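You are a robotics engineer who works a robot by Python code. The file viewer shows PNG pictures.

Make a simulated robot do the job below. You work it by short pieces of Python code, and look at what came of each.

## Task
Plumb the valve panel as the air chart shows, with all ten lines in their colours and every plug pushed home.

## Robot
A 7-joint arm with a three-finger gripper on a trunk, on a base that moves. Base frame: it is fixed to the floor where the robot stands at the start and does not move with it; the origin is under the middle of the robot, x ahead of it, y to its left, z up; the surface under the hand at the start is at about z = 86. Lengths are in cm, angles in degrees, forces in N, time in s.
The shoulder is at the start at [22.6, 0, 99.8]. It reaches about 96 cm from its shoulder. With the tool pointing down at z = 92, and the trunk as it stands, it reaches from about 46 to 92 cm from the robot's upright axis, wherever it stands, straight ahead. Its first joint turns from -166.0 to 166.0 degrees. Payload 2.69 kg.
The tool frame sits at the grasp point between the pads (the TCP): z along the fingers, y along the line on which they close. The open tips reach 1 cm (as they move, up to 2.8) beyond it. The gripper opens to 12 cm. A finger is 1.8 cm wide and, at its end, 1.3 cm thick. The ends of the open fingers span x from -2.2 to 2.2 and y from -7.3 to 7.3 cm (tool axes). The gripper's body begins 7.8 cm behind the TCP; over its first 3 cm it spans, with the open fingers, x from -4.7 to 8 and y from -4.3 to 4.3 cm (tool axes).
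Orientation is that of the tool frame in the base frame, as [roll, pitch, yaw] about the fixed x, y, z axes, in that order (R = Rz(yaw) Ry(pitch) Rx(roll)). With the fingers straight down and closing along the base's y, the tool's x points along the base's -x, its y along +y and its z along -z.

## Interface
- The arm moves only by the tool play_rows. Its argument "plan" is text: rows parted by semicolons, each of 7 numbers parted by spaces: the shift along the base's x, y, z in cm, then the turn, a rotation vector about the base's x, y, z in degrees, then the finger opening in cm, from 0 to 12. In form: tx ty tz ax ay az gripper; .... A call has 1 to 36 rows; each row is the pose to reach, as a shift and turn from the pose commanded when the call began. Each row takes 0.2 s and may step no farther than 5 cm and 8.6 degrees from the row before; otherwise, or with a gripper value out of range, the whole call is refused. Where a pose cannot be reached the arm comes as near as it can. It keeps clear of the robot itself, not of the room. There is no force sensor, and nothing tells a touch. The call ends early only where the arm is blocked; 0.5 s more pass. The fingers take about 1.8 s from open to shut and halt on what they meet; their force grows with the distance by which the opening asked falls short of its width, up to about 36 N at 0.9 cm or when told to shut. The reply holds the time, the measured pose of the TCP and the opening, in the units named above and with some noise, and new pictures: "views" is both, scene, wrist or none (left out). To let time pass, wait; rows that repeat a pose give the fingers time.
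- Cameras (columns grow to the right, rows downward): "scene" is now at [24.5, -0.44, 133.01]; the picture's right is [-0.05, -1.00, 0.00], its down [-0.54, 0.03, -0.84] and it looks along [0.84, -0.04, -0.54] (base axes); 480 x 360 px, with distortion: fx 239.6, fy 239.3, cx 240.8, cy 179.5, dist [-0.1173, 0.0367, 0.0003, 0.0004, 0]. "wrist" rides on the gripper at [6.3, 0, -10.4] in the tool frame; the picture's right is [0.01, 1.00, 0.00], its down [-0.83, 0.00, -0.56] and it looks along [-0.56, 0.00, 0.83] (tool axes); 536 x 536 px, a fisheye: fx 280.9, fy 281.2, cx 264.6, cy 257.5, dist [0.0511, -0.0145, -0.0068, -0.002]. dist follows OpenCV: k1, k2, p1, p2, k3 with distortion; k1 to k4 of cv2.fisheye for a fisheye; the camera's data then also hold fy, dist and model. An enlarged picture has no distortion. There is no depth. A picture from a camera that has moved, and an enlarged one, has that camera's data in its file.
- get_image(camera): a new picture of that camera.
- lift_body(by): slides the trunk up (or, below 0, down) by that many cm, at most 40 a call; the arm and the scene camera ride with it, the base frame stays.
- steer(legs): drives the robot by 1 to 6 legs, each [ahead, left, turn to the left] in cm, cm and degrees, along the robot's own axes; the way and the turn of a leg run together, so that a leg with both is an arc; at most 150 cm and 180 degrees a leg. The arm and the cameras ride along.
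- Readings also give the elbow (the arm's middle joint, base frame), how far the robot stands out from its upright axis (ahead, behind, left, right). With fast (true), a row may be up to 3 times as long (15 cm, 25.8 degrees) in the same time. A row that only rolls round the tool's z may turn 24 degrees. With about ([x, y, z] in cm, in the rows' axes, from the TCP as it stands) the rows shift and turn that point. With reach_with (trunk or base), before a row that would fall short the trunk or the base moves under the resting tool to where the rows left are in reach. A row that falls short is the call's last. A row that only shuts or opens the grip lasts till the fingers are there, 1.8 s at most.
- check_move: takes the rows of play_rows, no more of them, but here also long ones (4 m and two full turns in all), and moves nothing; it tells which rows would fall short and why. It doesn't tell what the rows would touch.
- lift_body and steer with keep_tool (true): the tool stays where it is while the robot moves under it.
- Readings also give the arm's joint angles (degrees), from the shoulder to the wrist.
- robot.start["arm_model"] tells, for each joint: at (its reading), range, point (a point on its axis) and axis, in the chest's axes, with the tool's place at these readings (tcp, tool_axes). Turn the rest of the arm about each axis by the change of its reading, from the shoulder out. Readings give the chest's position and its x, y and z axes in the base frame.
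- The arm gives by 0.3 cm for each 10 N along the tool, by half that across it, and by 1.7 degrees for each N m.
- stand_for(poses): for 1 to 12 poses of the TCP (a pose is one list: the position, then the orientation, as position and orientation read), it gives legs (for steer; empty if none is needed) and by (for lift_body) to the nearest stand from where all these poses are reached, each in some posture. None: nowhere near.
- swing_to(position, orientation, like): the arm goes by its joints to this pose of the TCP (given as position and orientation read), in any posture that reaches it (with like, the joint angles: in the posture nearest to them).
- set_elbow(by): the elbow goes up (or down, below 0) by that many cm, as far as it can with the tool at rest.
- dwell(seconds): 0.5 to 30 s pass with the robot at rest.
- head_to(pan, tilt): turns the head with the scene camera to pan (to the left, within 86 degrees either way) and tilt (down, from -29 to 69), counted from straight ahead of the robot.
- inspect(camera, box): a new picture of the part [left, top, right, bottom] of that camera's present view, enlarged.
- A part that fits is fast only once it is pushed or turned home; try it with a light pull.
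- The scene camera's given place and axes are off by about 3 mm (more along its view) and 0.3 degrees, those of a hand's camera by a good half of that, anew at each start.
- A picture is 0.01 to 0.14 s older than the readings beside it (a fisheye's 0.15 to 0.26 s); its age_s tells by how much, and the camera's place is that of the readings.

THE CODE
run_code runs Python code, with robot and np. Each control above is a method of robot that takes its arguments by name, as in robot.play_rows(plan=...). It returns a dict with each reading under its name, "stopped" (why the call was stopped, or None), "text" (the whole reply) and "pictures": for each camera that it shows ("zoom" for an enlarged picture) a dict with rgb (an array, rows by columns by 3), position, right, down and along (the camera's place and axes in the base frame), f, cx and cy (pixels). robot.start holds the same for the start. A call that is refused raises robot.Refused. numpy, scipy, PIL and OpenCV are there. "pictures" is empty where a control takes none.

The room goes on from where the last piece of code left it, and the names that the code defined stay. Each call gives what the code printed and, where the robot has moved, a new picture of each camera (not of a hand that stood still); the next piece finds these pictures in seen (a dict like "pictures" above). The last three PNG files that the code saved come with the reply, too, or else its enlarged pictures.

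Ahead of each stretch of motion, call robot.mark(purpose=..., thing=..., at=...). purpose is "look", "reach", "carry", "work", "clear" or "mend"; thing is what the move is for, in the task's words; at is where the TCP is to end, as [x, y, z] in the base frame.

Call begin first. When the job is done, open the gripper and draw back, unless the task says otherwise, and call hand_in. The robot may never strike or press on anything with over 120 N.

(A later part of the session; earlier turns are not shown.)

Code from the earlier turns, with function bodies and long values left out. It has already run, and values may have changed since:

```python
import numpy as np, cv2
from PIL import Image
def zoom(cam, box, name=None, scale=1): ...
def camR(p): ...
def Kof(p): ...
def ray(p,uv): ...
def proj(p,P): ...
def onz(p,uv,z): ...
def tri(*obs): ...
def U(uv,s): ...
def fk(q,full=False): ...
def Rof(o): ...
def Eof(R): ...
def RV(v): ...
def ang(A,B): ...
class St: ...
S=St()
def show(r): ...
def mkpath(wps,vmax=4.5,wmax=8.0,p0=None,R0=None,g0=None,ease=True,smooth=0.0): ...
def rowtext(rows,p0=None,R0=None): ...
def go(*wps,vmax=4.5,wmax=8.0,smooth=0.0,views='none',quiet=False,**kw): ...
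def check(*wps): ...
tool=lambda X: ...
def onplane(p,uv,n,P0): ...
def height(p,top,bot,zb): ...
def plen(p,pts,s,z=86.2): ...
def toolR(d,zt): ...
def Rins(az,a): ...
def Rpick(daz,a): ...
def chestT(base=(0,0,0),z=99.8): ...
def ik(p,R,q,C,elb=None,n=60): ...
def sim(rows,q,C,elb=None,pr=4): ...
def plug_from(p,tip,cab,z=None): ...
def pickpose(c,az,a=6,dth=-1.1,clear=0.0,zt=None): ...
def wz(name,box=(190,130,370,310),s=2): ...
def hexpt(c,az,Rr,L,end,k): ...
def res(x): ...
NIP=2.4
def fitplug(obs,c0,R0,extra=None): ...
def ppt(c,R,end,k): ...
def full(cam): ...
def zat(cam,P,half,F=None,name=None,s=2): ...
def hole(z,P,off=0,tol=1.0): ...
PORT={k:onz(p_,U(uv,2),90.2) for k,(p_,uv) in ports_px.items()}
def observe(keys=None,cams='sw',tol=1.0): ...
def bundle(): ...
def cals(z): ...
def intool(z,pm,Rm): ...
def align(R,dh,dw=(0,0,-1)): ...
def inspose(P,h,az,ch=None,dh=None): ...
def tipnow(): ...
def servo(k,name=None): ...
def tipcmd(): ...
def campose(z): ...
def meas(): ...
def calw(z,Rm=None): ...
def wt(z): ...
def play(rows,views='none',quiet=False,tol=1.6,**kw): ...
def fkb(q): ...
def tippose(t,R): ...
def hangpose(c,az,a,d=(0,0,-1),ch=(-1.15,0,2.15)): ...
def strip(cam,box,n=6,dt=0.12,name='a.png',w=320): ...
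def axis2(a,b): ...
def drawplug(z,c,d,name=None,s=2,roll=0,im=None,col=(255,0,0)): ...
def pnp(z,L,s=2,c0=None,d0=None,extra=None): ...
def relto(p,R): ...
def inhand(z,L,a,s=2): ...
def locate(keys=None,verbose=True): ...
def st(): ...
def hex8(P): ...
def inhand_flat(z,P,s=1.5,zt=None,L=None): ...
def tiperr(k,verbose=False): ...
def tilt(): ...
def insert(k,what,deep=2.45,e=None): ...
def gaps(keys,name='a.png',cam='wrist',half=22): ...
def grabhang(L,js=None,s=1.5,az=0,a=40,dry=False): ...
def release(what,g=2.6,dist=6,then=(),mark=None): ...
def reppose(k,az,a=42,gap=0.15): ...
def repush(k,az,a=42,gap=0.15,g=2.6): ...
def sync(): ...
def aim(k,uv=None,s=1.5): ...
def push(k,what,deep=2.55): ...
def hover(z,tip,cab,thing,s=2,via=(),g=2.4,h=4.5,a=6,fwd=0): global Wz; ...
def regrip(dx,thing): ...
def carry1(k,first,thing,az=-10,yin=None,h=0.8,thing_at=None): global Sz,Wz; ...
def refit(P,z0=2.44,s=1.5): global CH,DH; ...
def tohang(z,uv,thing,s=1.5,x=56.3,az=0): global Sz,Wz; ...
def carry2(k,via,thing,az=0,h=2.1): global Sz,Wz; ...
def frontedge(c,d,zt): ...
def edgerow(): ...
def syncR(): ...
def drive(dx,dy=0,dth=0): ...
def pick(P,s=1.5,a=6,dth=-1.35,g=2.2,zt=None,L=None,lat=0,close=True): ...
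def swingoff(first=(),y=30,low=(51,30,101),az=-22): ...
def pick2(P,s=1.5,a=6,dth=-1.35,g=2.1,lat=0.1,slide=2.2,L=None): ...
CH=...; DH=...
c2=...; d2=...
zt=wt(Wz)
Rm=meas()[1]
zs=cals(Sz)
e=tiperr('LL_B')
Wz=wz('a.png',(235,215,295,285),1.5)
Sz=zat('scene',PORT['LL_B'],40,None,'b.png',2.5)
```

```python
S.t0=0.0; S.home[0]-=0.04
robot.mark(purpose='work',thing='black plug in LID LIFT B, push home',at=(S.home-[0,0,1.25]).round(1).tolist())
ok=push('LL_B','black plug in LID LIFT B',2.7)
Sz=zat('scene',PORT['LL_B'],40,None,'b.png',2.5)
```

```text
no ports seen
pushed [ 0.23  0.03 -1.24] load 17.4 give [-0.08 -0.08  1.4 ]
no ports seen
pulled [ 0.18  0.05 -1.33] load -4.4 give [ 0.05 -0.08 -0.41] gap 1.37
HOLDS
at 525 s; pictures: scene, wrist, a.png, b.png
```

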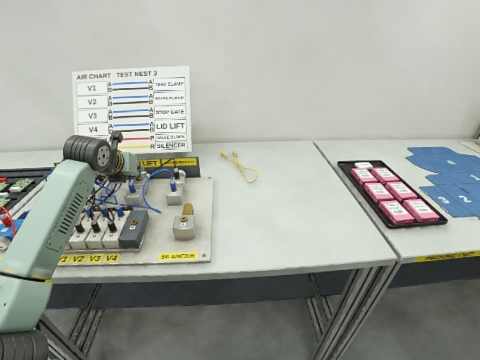

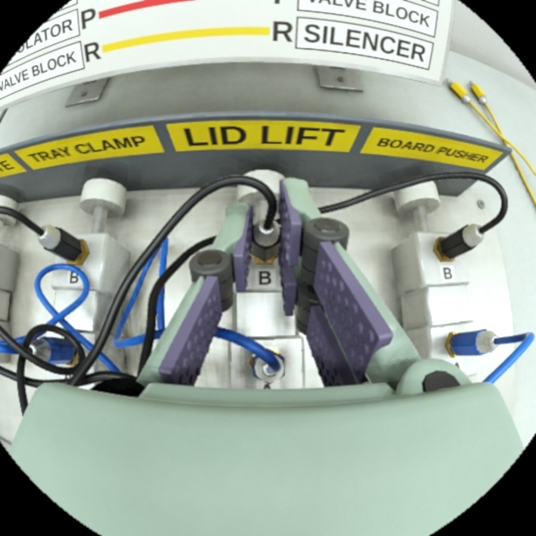

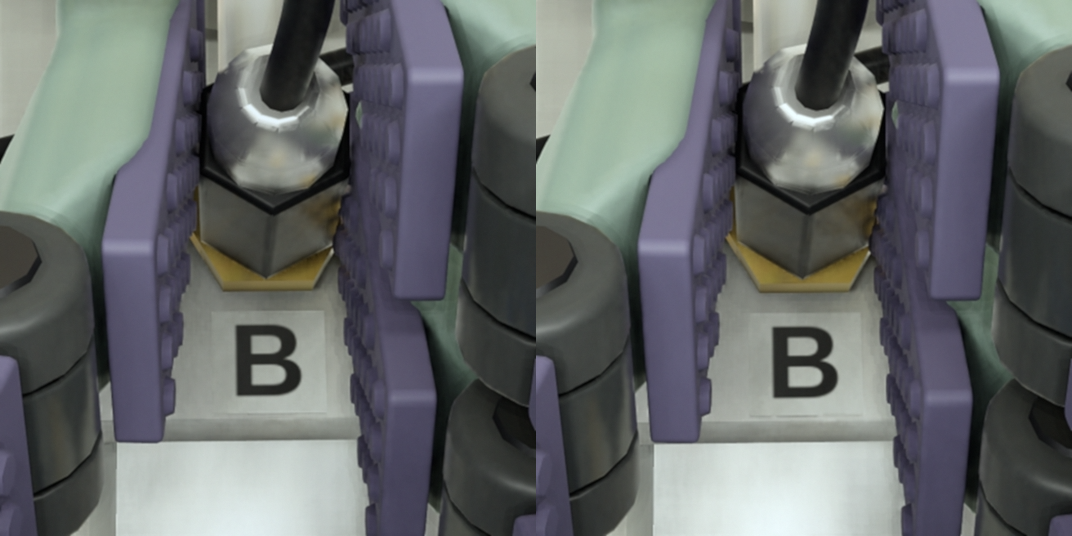

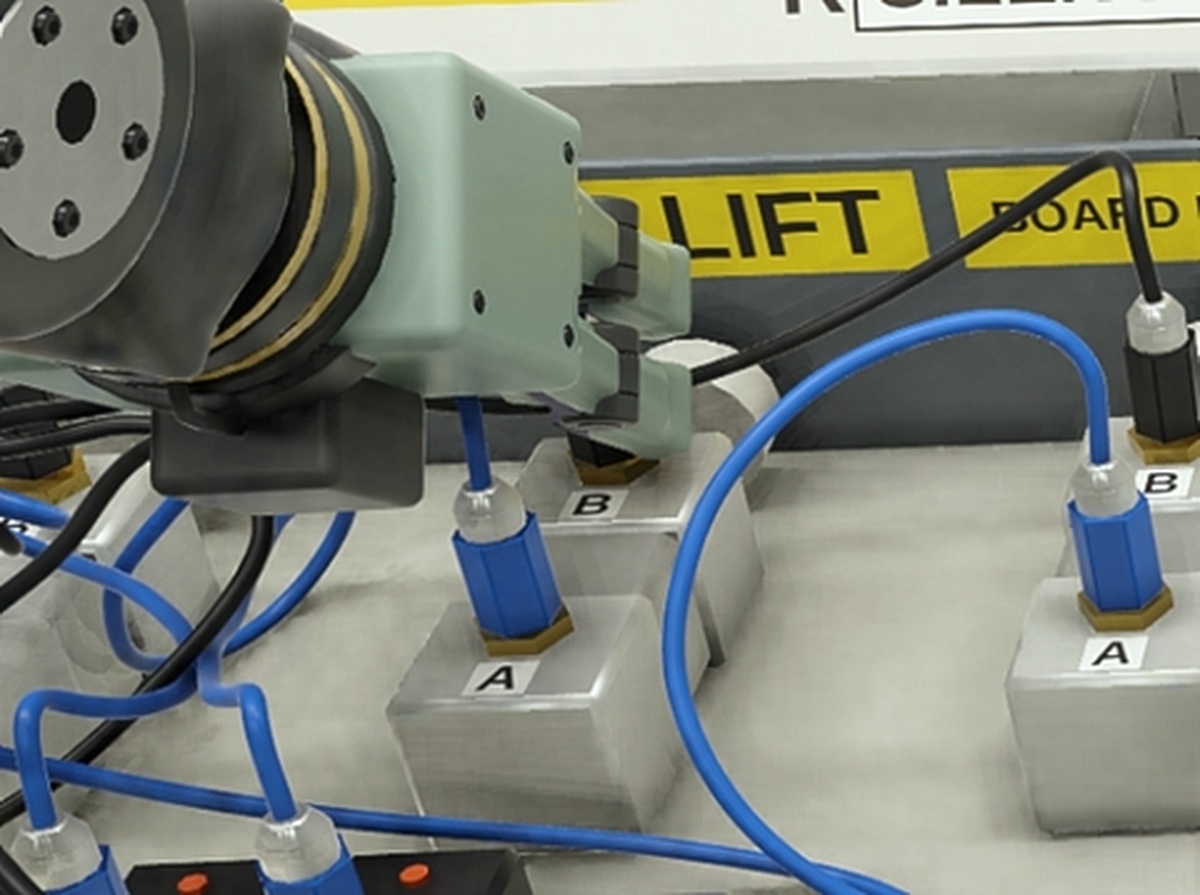

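```python
L2=zoom('scene',[195,135,285,200],'b.png',2.5)
zc=cals(L2); O={}
for k,(t,c) in {'ya':((342,252),(415,305)),'yb':((510,223),(536,287))}.items():
    cc,az,L=plug_from(zc,U(t,2.5),U(c,2.5)); print(k,cc,round(az,1),round(L,2)); O[k]=(cc,az)
z1=zoom('scene',[170,55,230,175],'a.png',2); z2=wz('c.png',(400,30,500,130),1.5)
```

```text
ya [110.58   2.54  86.69] 31.7 4.27
yb [111.92  -1.89  86.69] 8.7 4.44
at 525 s; pictures: b.png, a.png, c.png
```

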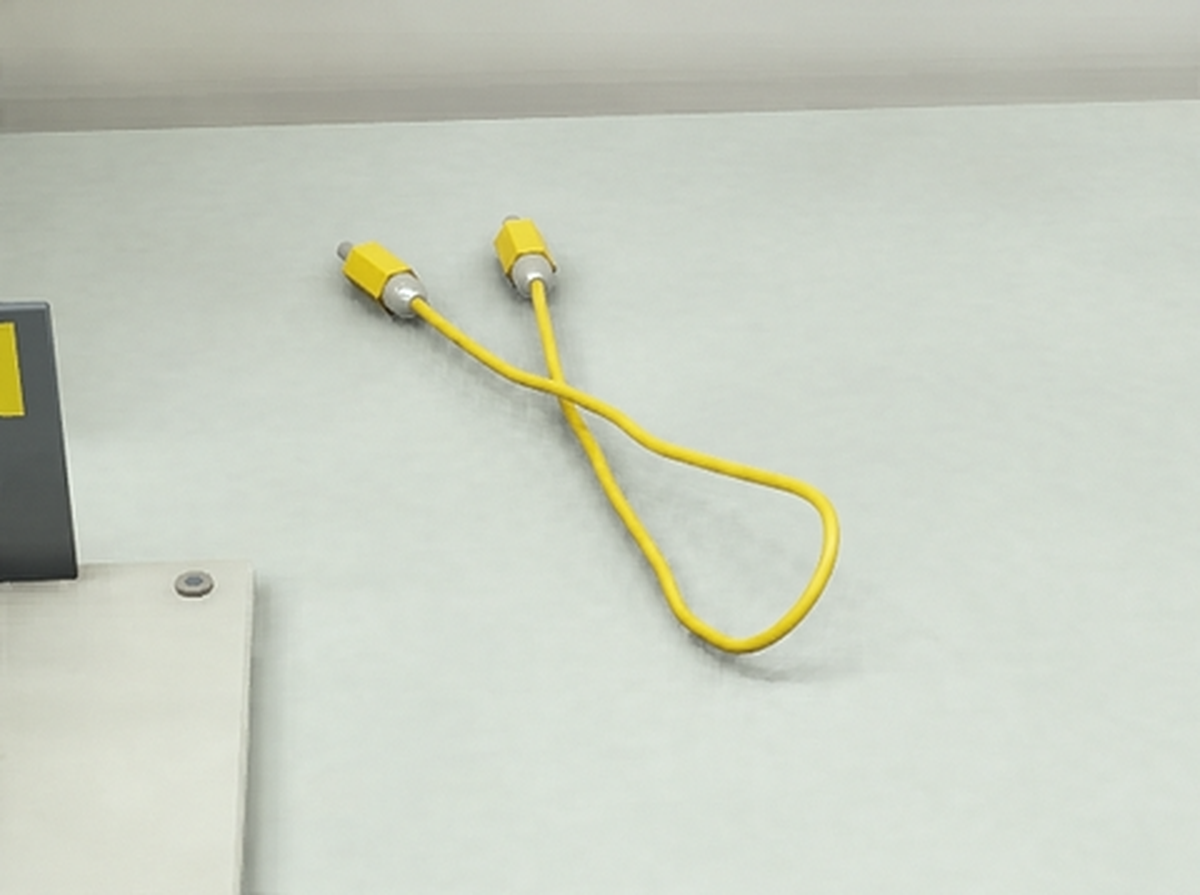

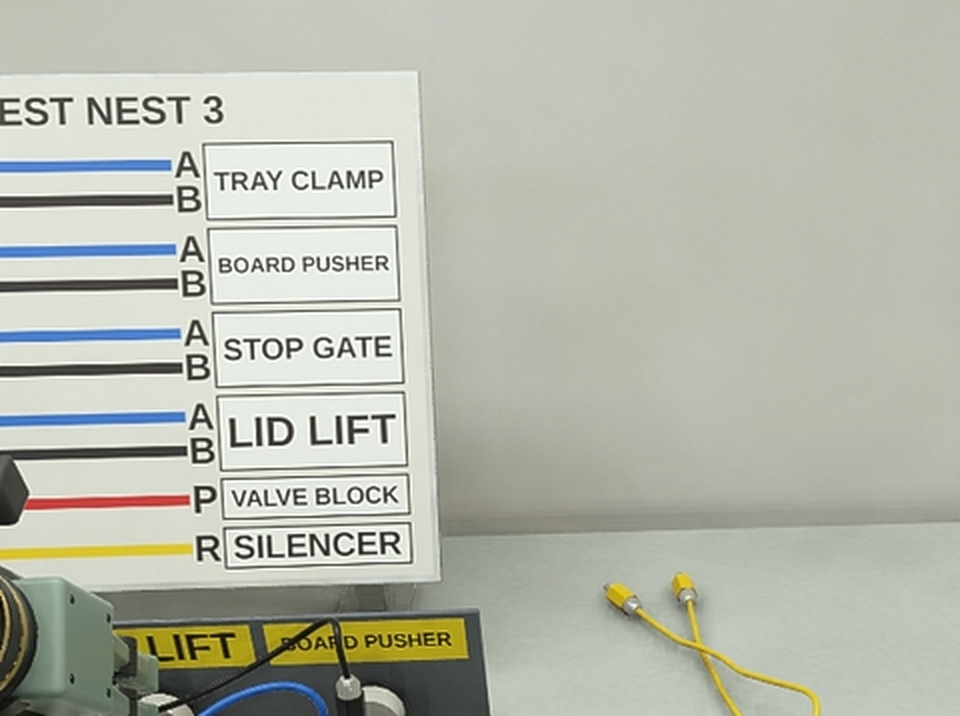

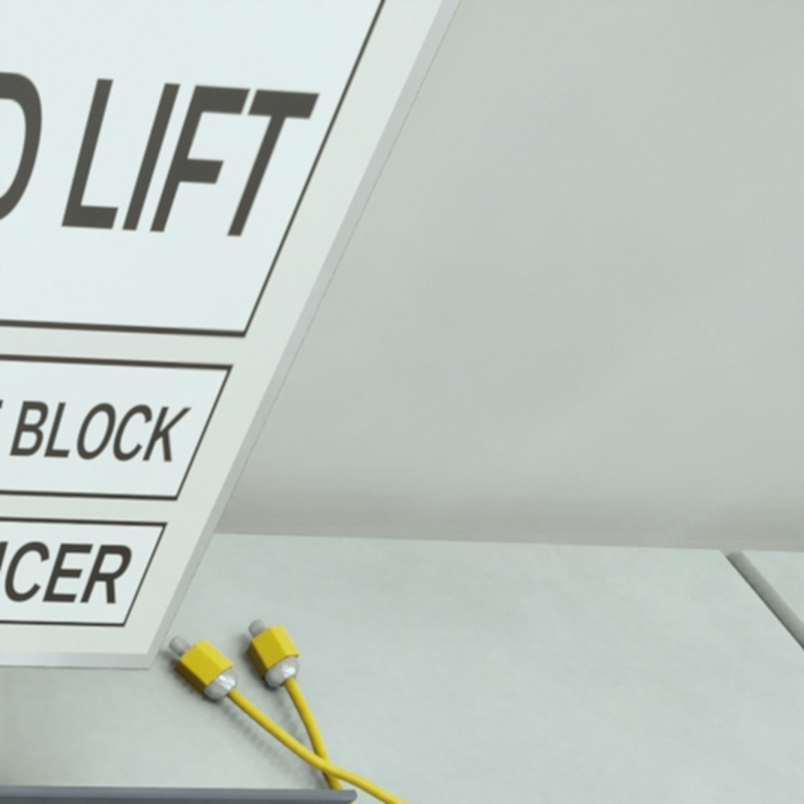

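```python
print(tri((cals(z1),U((440,580),2)),(calw(z2),U((149,667),1.5))))
print(tri((cals(L2),U((415,300),2.5)),(calw(z2),U((231,692),1.5))),tri((cals(L2),U((536,283),2.5)),(calw(z2),U((290,682),1.5))))
YA=((342,247),(415,300)); YB=((510,218),(536,283))
for Y in (YA,YB):
    cc,az,L=plug_from(cals(L2),U(Y[0],2.5),U(Y[1],2.5)); print(cc,az,L)
    p,R=pickpose(cc,az,a=6,dth=-1.4)
    for fwd in (17,19,21,23):
        back=S.seat-S.R[:,2]*7
        wps=[(back,S.R,2.3),((77,16,110),Rins(-25,62),2.3),((80,6,107),Rpick(100,0),2.3),(p+[-fwd,0,9],R,2.3)]
        r=robot.check_move(plan=rowtext(mkpath(wps,9,16)[:36])); print(fwd,r['text'][:130].replace('\n',' | '))
```

```text
(array([101.43,  13.39,  93.  ]), [0.06, 0.06])
(array([109.23,   1.45,  86.5 ]), [0.11, 0.11]) (array([110.15,  -2.21,  86.49]), [0.12, 0.12])
[110.91   2.54  86.69] 31.623957637575405 4.291933355596277
17 every row is in reach
19 every row is in reach
21 every row is in reach
23 every row is in reach
[112.23  -1.9   86.69] 8.518582303826197 4.532075050248472
17 would fall short: row 14 (row 14: the arm is stretched; short by 1.2 cm and 5.0 degrees; the last pose is in reach with the trunk 
19 every row is in reach
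21 every row is in reach
23 every row is in reach
at 525 s; pictures: scene, wrist
```

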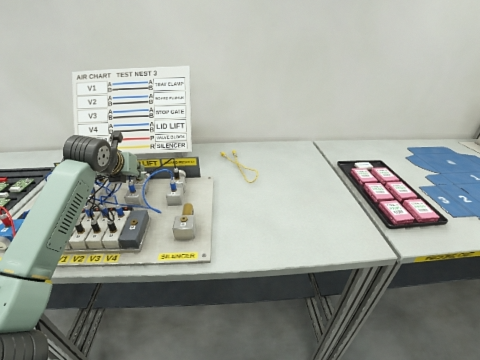

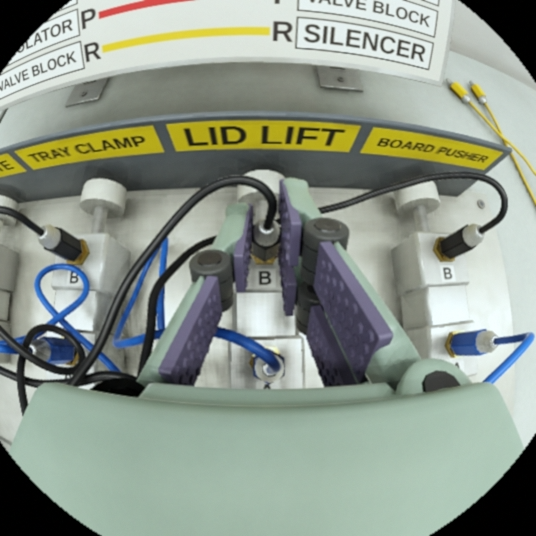

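```python
release('black plug in LID LIFT B',g=2.3,dist=7)
gaps(['TC_B','LL_B','BP_B'],'c.png')
hover(cals(L2),YA[0],YA[1],'yellow line',s=2.5,via=[((77,16,110),Rins(-25,62),2.3),((81,5,106),Rpick(100,0),2.3)],g=2.3,fwd=19)
Sz=zoom('scene',[0,175,210,330],'b.png',2.2)
```

```text
plug [110.91   2.54  86.69] 31.6 4.29
t 531.8 pos [90.38, 1.75, 98.05] ori [179.7, 6.2, -148.5] gap 2.28 
 q [-20.4, 108.5, 82.8, 38.3, 88.8, 105.1, 130.1] elb [55.1, 8.86, 109.16] base [-0.5, -0.03, -0.1] chest [12.17, -0.06, 97.48] stop None
 err [-0.1   0.09  0.11] 0.37
chest [31.25, -0.02, 97.56] heading 0.08 stop None pos [109.51, 1.66, 97.81] elbow [74.09, 8.56, 109.41]
at 535 s; pictures: scene, wrist, c.png, a.png, b.png
```

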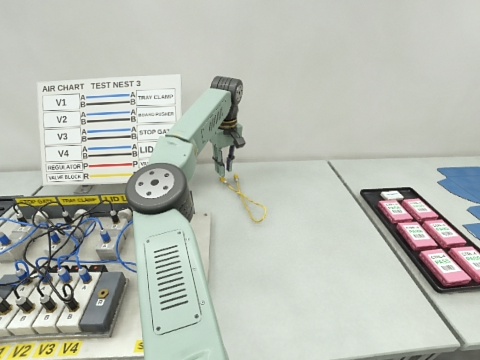

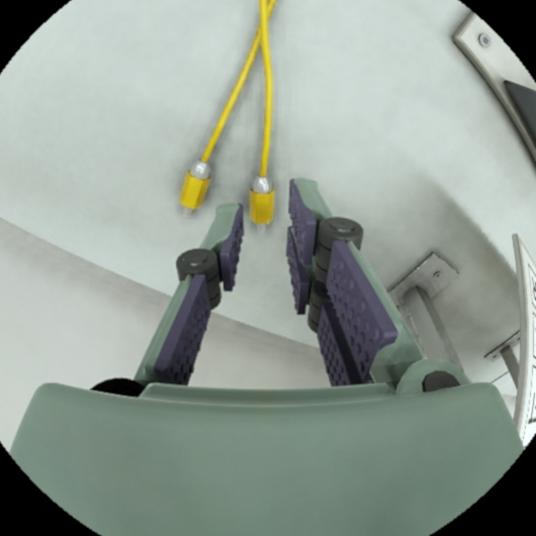

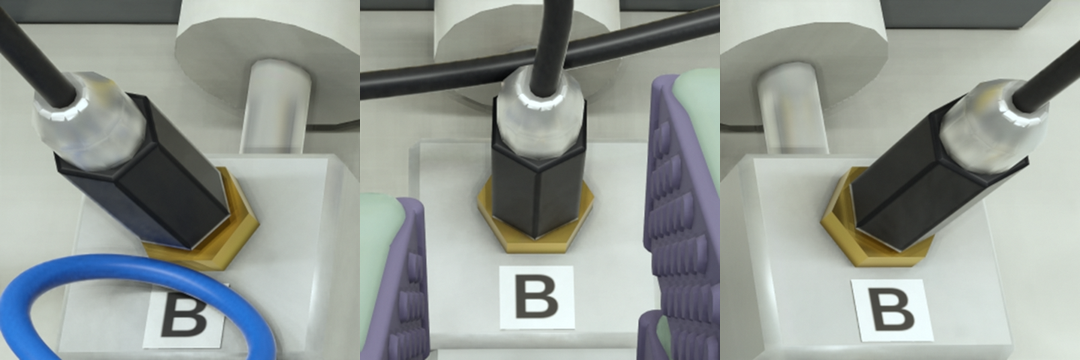

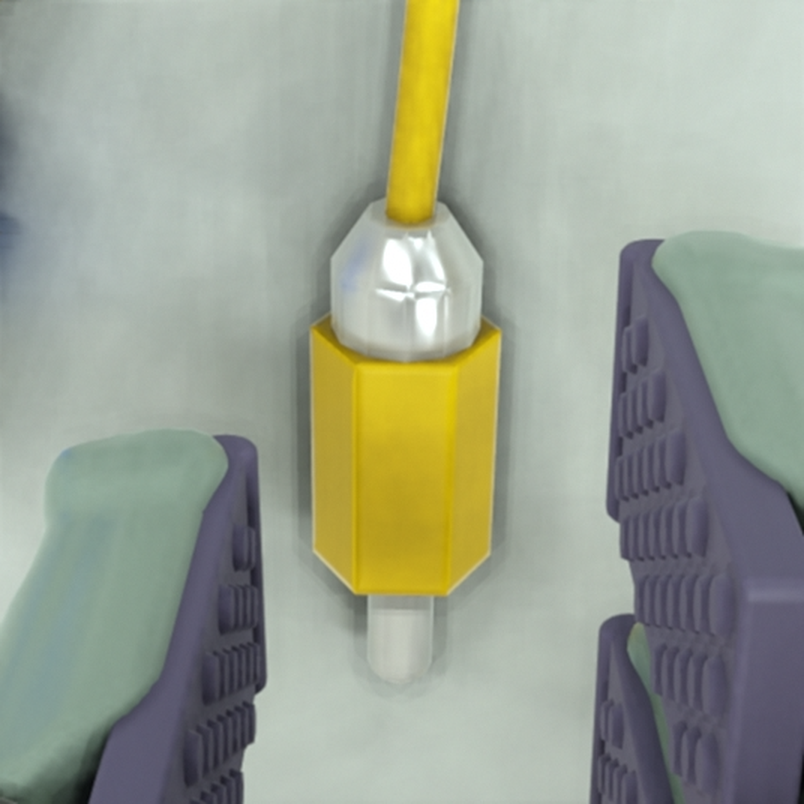

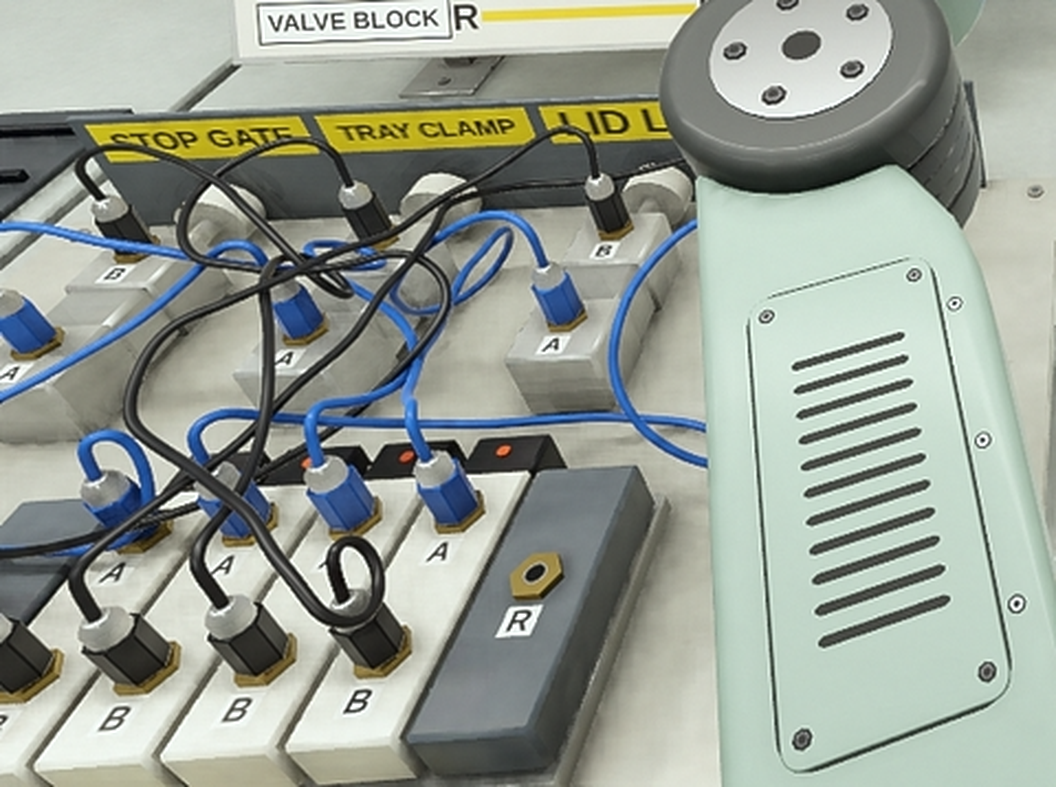

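```python
pick([(310,328),(356,364),(457,365),(502,331),(313,551),(354,594),(447,596),(491,553)],g=2.2)
```

```text
fit [111.15   2.63  86.69] axis [0.862, 0.506, 0.003] res 1.8 sd [0.01 0.01 0.02 0.52 0.41 0.22]
off [ 0.07 -0.12 -0.21]
row 614.25 give [-0.05  0.11  0.25] z 88.98
gap 1.64 621.75
at 537 s; pictures: scene, wrist, a.png
```

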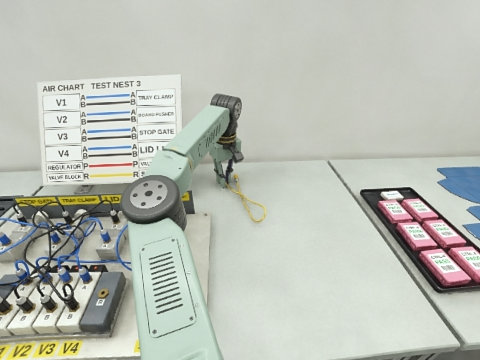

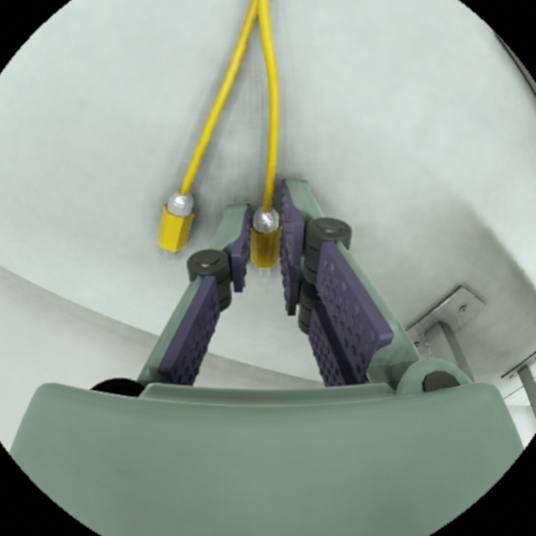

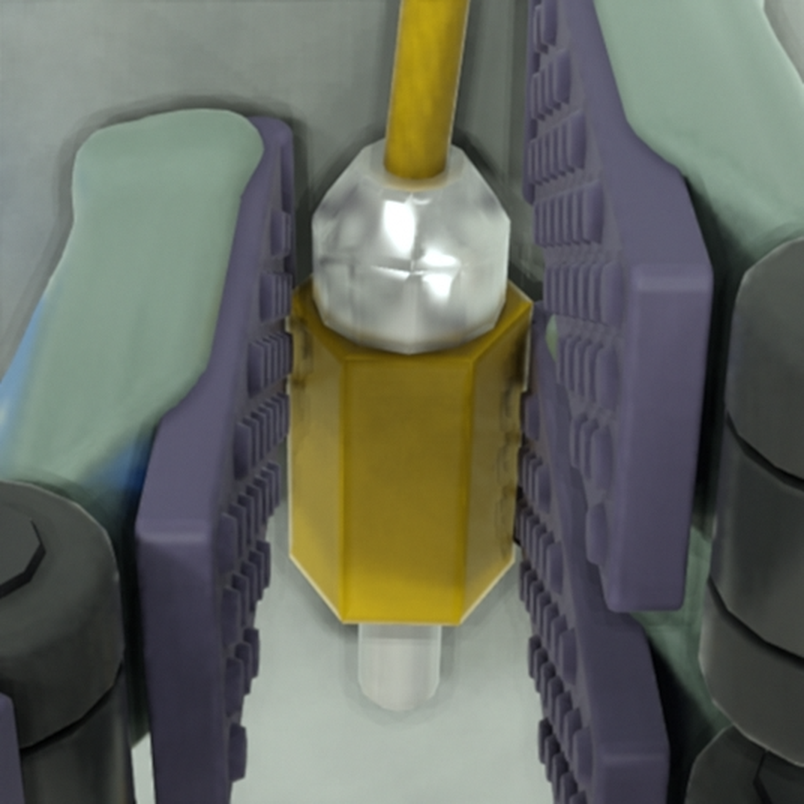

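```python
refit([(288,301),(346,360),(473,361),(533,303),(289,555),(341,623),(461,625),(515,556)])
wps=[(S.p+[-1.5,-1,7],None,0),((103,-4,106),Rpick(100,0),0),((99,-6,114),Rins(-25,60),0)]
r=robot.check_move(plan=rowtext(mkpath(wps,9,16)[:36])); print(r['text'][:300])
if 'every row' in r['text']:
    robot.mark(purpose='carry',thing='yellow line to valve block R',at=inspose(PORT['R'],-1.3,0)[0].round(1).tolist())
    go(*wps,smooth=1,vmax=3.5)
    if not S.bad: drive(-23,-9)
```

```text
fit [-1.39  0.02  2.44] axis [-0.993, -0.019, 0.113] res 3.2 sd [0.01 0.   0.   0.4  0.2  0.19]
every row is in reach
t 541.5 pos [98.88, -5.88, 114.13] ori [179.8, -30.0, -24.8] gap 1.64 
 q [-43.8, 115.5, 60.3, 79.7, 78.1, 93.3, -20.9] elb [66.22, 19.95, 114.75] base [18.44, 0.17, 0.3] chest [31.19, 0.07, 97.6] stop None
 err [-0.12  0.12  0.13] 0.2
chest [9.45, -8.27, 97.69] heading 0.43 stop stopped in leg 1: the robot was blocked (the scanner: something stands in the base's way); the commanded pose is now the measured one pos [77.0, -14.01, 114.06] elbow [44.21, 12.12, 114.65]
at 548 s; pictures: scene, wrist
```

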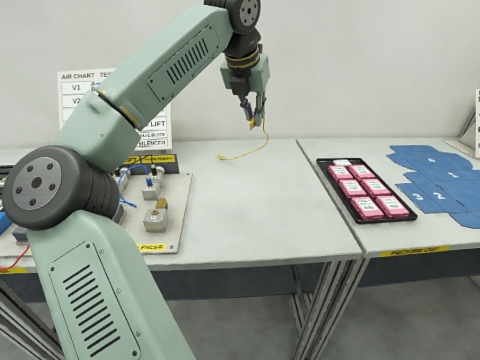

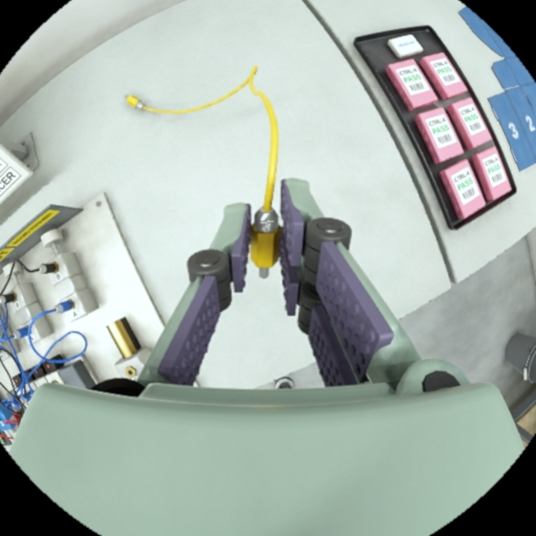

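```python
print(S.r['text']); print(S.p,meas()[0])
z=wz('a.png',(436,290,536,450),1.5); z=wz('b.png',(235,340,335,400),1.5)
```

```text
time: 548.0
position: [77.0, -14.01, 114.06]
orientation: [179.9, -29.9, -24.7]
finger_gap: 1.64
joint angles: [-43.8, 115.5, 60.3, 79.9, 78.1, 93.3, -20.8]
elbow: [44.21, 12.12, 114.65]
trunk travel left (down, up): [-55.3, 6.0]
robot x, y, heading: [-3.23, -8.54, 0.3]
stands out: [83.0, 30.6, 30.6, 30.6]
chest position: [9.45, -8.27, 97.69]
chest axes: [[1.0, 0.0075, 0.0], [-0.0075, 1.0, 0.0], [0.0, 0.0, 1.0]]
head pan, tilt: [-2.8, 32.9]
stopped in leg 1: the robot was blocked (the scanner: something stands in the base's way); the commanded pose is now the measured one
[ 77.17 -13.96 114.05] [ 77.3  -13.82 114.13]
at 548 s; pictures: a.png, b.png
```

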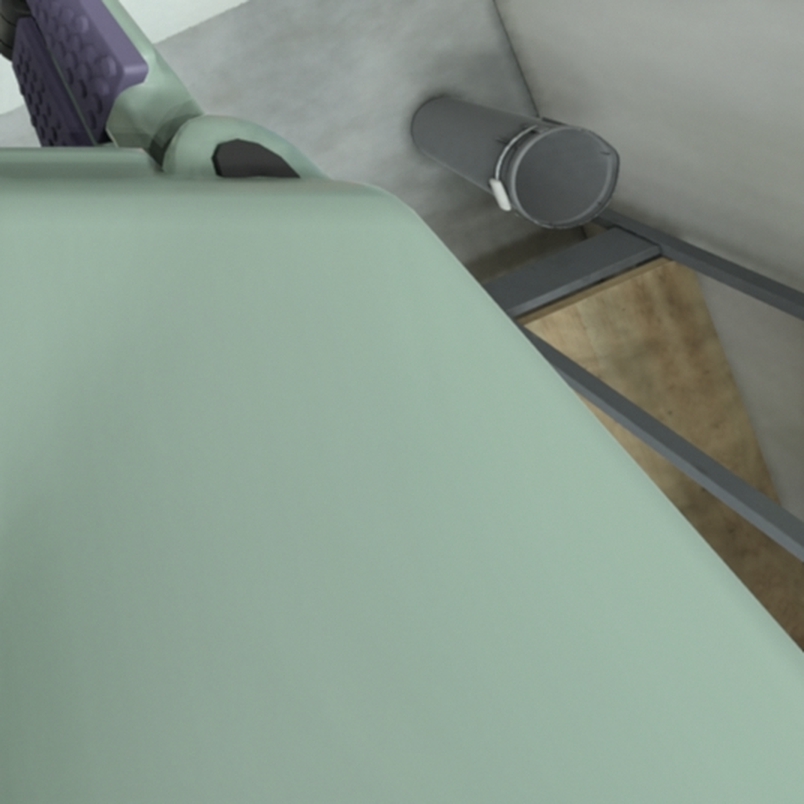

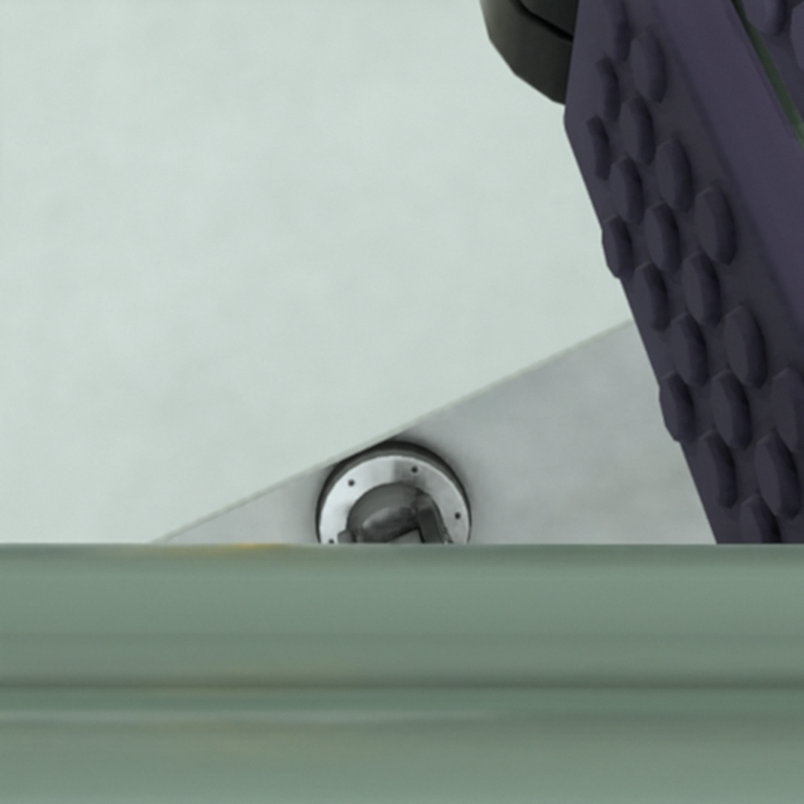

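```python
print(onz(calw(z),U((393,520),1.5),2.0),onz(calw(z),U((318,520),1.5),2.0))
robot.mark(purpose='look',thing='what stopped the base',at=S.p.round(1).tolist())
r=robot.head_to(pan=-86,tilt=66); S.r=r
Image.fromarray(r['pictures']['scene']['rgb']).resize((1200,900),Image.LANCZOS).save('a.png'); HS=r['pictures']['scene']
```

```text
[8.04 6.9  2.  ] [10.   11.17  2.  ]
at 550 s; pictures: scene, wrist, a.png
```

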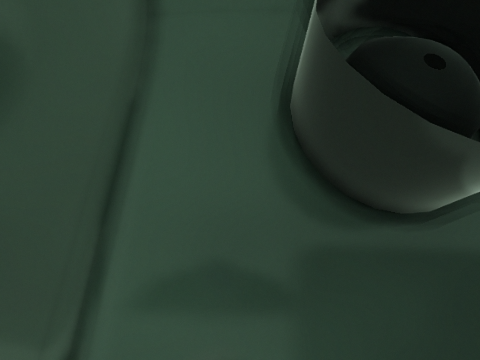

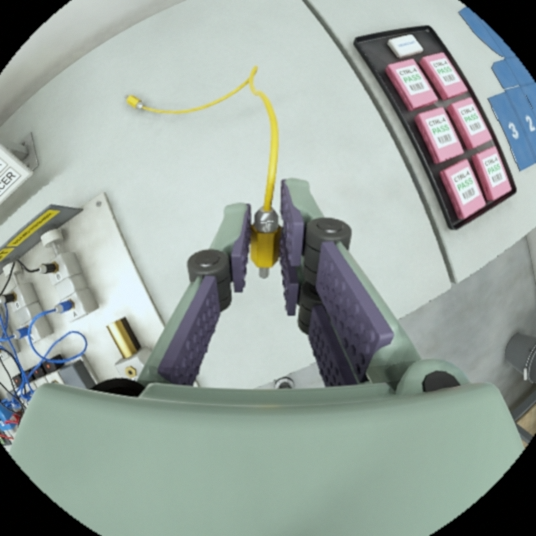

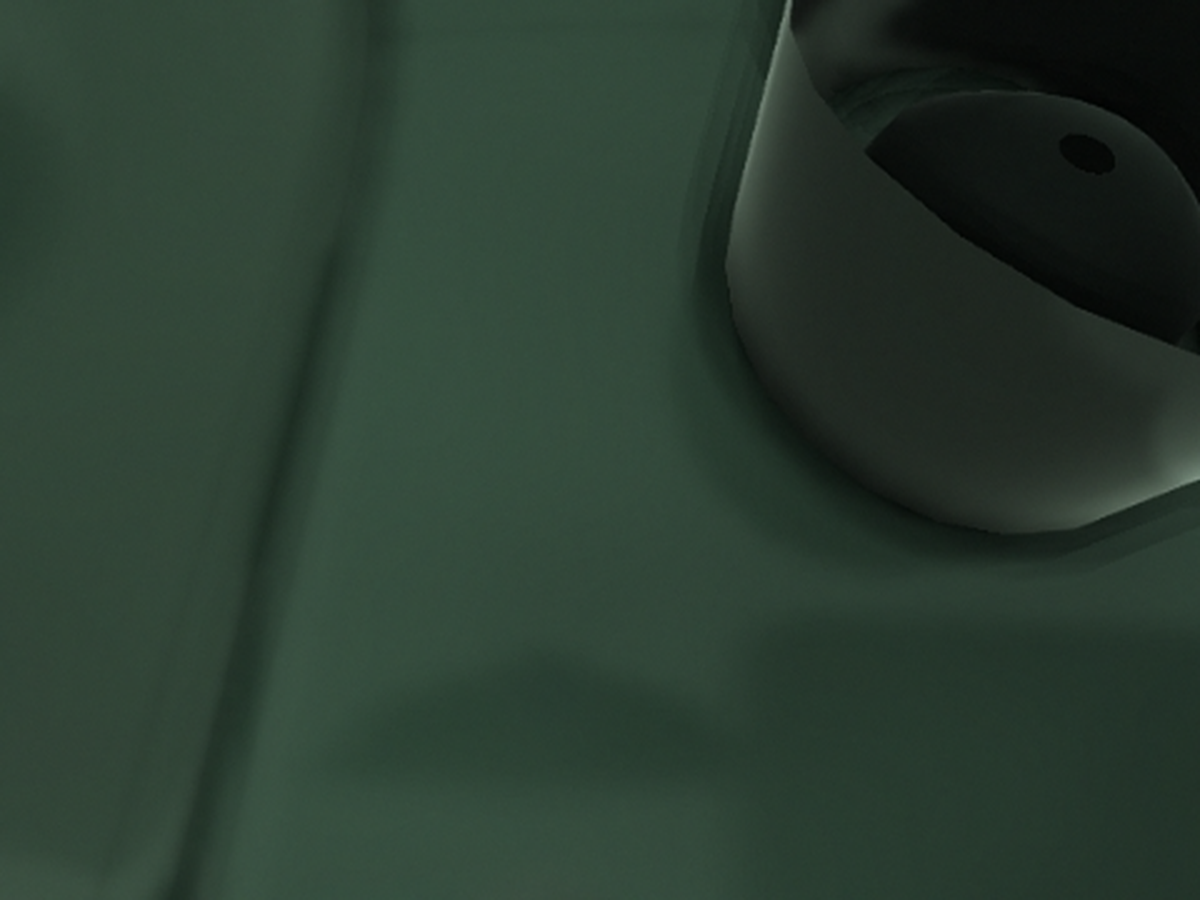

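```python
robot.mark(purpose='carry',thing='yellow line to valve block R',at=inspose(PORT['R'],-1.3,0)[0].round(1).tolist())
S.r=robot.head_to(pan=-2.8,tilt=32.9)
y=15.5
A=[((68,-13,125),Rins(-35,44),0),((60,-3,132),Rins(-40,30),0),((48,13,132),Rins(-30,14),0),((44,y+2,125),Rins(-25,8),0),((44,y+2,110),Rins(-25,8),0),((51,y,101),Rins(-22,7),0)]
r=robot.check_move(plan=rowtext(mkpath(A,12,22)[:36])); print(r['text'][:300])
if 'every row' in r['text']:
    go(*A,smooth=1.3,vmax=3.5)
    Sz=zoom('scene',[20,180,240,350],'b.png',2); Wz=wz('a.png',(165,130,365,330),1.2)
```

```text
every row is in reach
t 557.6 pos [50.85, 15.83, 100.97] ori [-180.0, -83.0, -22.3] gap 1.64 
 q [-80.3, 33.6, 7.9, 133.8, 84.4, 94.0, 13.3] elb [23.74, 14.36, 69.6] base [-3.23, -8.54, 0.3] chest [9.39, -8.27, 97.69] stop None
 err [-0.15  0.33 -0.03] 0.3
at 558 s; pictures: scene, wrist, b.png, a.png
```

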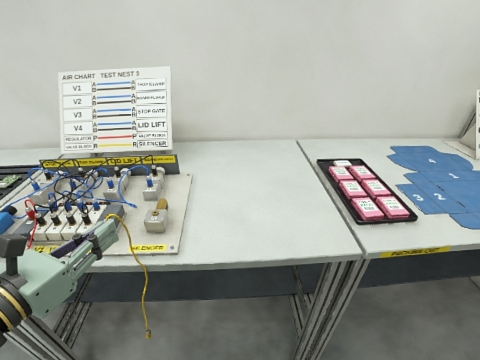

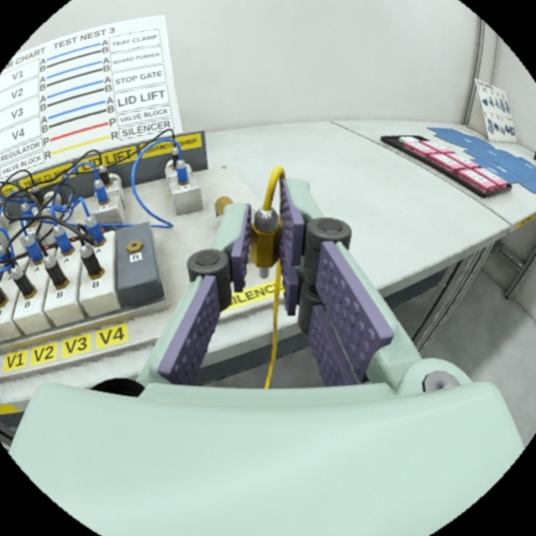

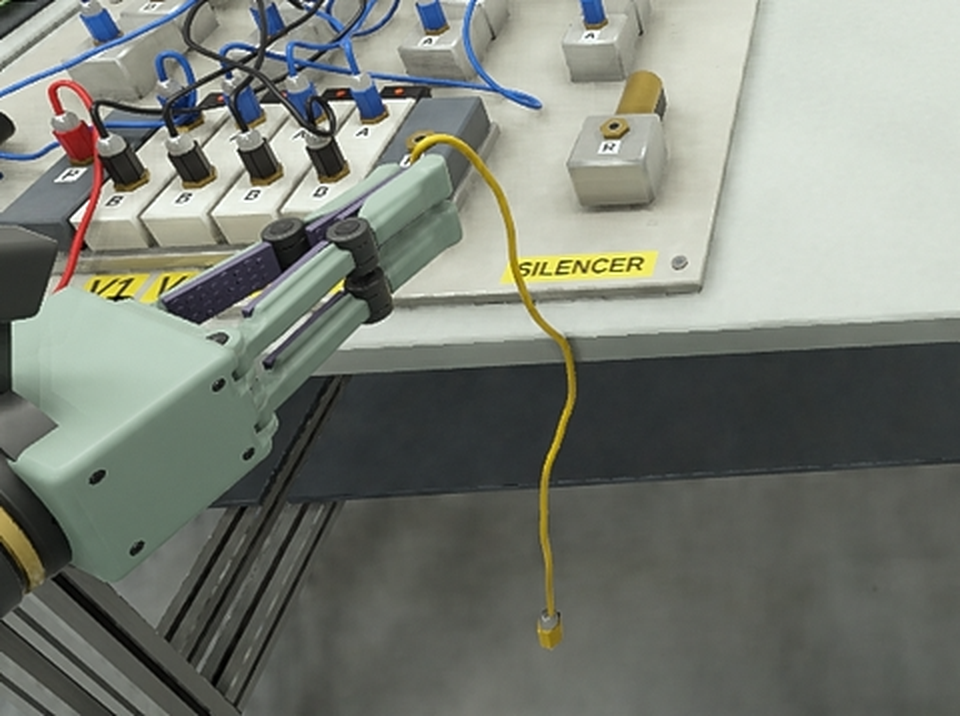

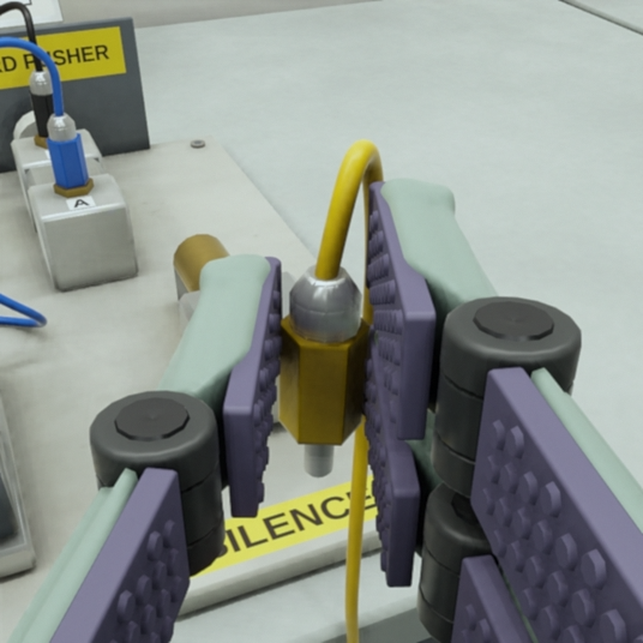

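```python
p,R=inspose(PORT['R'],0.8,1)
wps=[(p+[-4,-6.5,1.8],Rins(-12,7),0),(p+[-0.5,-3.8,0.3],Rins(-3,7),0),(p,R,0)]
r=robot.check_move(plan=rowtext(mkpath(wps,4,8)[:36])); print(r['text'][:300])
if 'every row' in r['text']:
    go(*wps,smooth=0.8,vmax=2.3); S.r=robot.dwell(seconds=0.5)
    Wz=wz('a.png',(195,180,335,320),1.5); print(proj(calw(Wz),PORT['R'])*1.5); Sz=zoom('scene',[30,180,180,290],'b.png',2)
```

```text
every row is in reach
t 563.1 pos [65.27, 24.02, 96.18] ori [172.0, -83.5, 9.2] gap 1.64 
 q [-69.4, 29.5, 16.9, 126.2, 123.1, 75.3, 15.2] elb [27.69, 11.01, 67.97] base [-3.23, -8.54, 0.3] chest [9.39, -8.28, 97.69] stop None
 err [-0.12  0.19  0.07] 0.32
[416.   600.44]
at 564 s; pictures: scene, wrist, a.png, b.png
```

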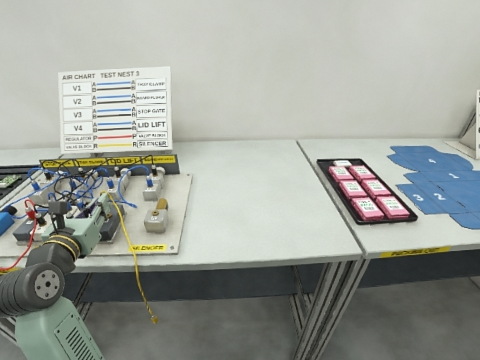

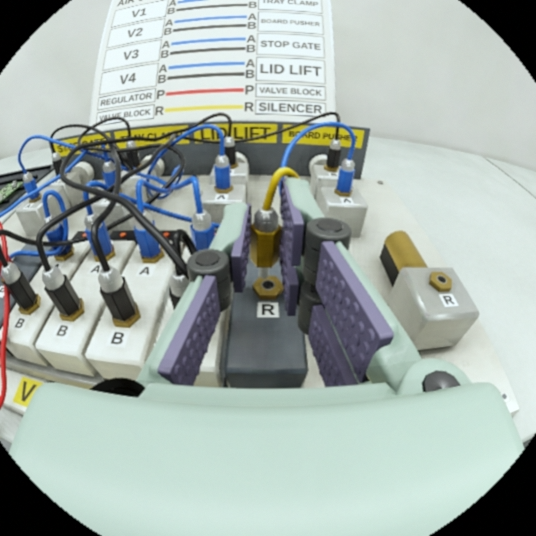

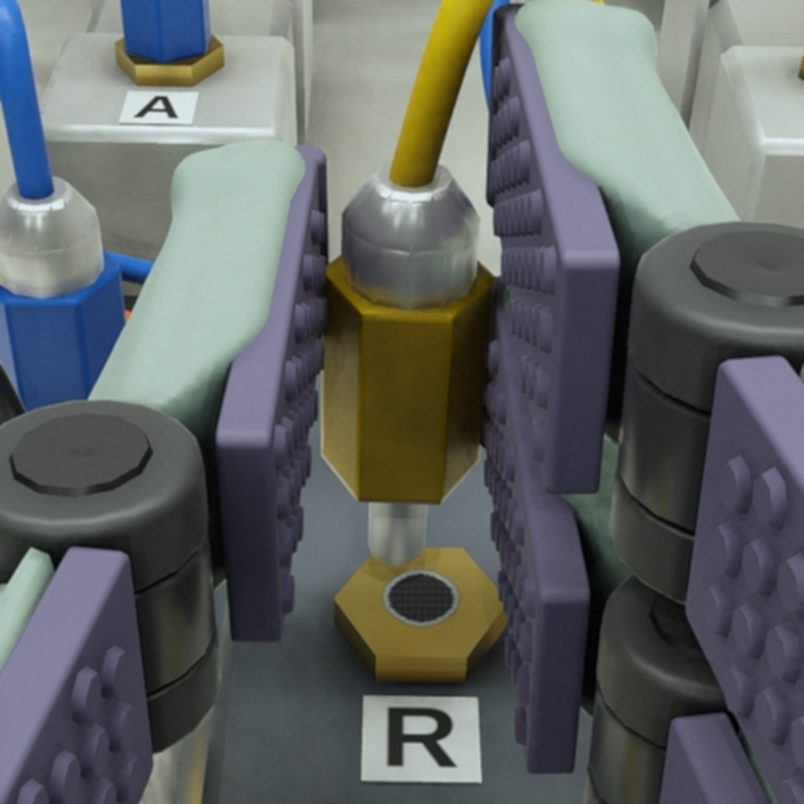

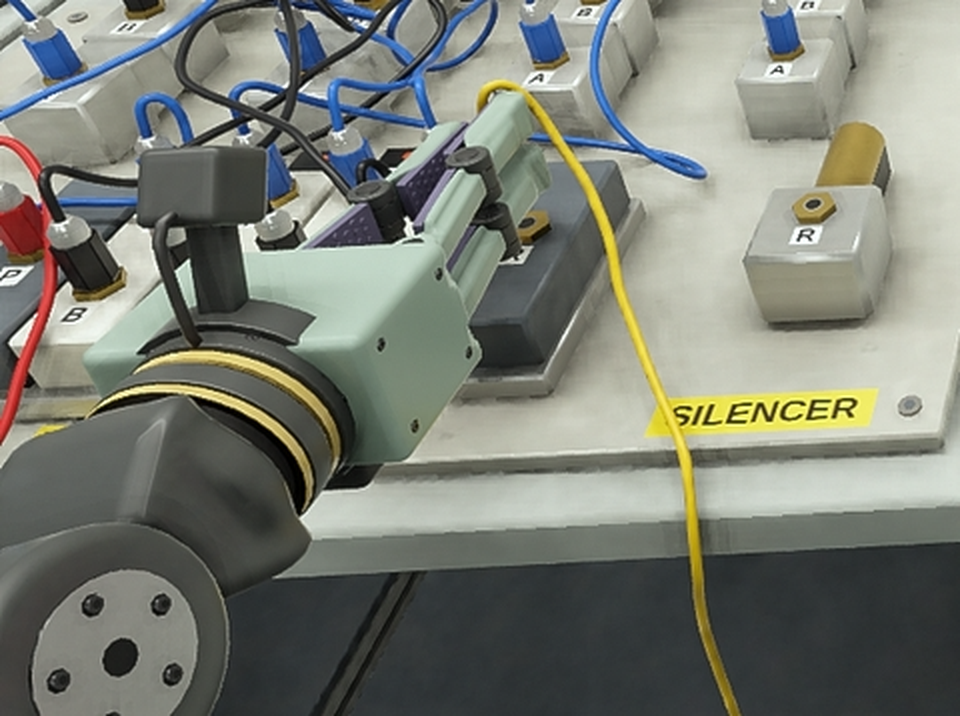

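```python
e=aim('R',(421,598)); print(e)
if np.hypot(e[0],e[1])<0.4 and abs(e[2]-0.8)<0.35:
    ok=insert('R','yellow plug in valve block R',deep=2.7,e=e)
```

```text
shift [-0.02  0.05 -0.05] {'R': 0.01, 'SIL': 0.03}
own hole [-0.02 -0.    0.  ]
[-0.06  0.25  0.8 ]
before [-0.06  0.25  0.8 ]
entering [ 0.08 -0.03 -0.27] load 3.6
pushed [-0.01  0.02 -1.21] load 21.0 give [-0.19  0.05  1.36]
pushed [ 0.05 -0.04 -1.43] load 24.1 give [-0.3   0.14  1.6 ]
pulled [-0.07  0.01 -1.44] load -1.3 give [-0.13  0.02 -0.11] gap 1.64
HOLDS
at 569 s; pictures: scene, wrist, a.png
```

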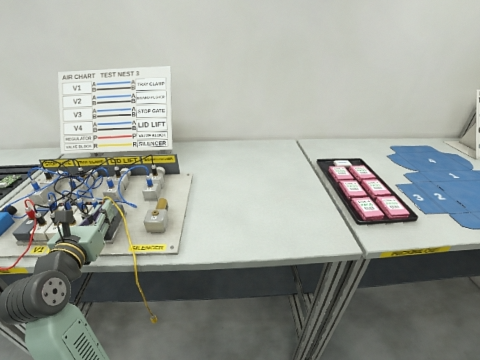

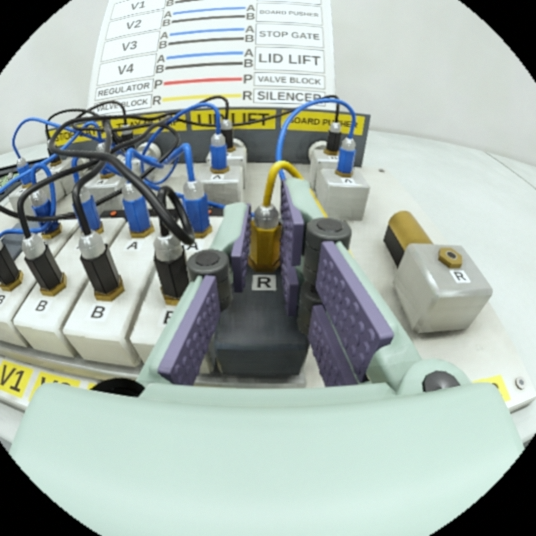

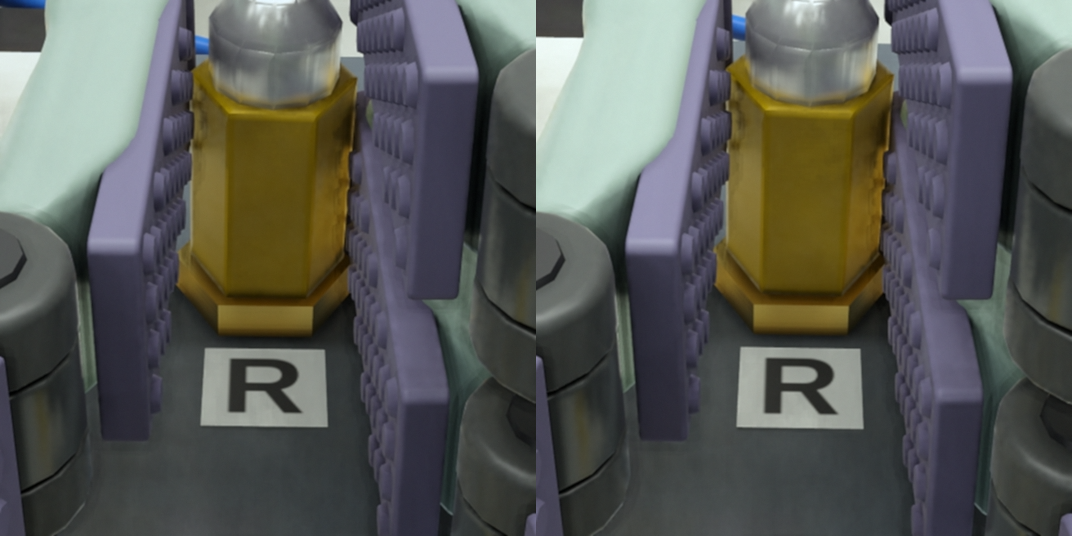

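```python
release('yellow plug in valve block R',g=2.3,dist=8)
gaps(['V2A','V3A','V4A','V2B','V3B','V4B','R','LL_A','BP_A'],'a.png')
Sh=zoom('scene',[90,270,210,360],'b.png',1.5)
```

```text
at 572 s; pictures: scene, wrist, a.png, b.png
```

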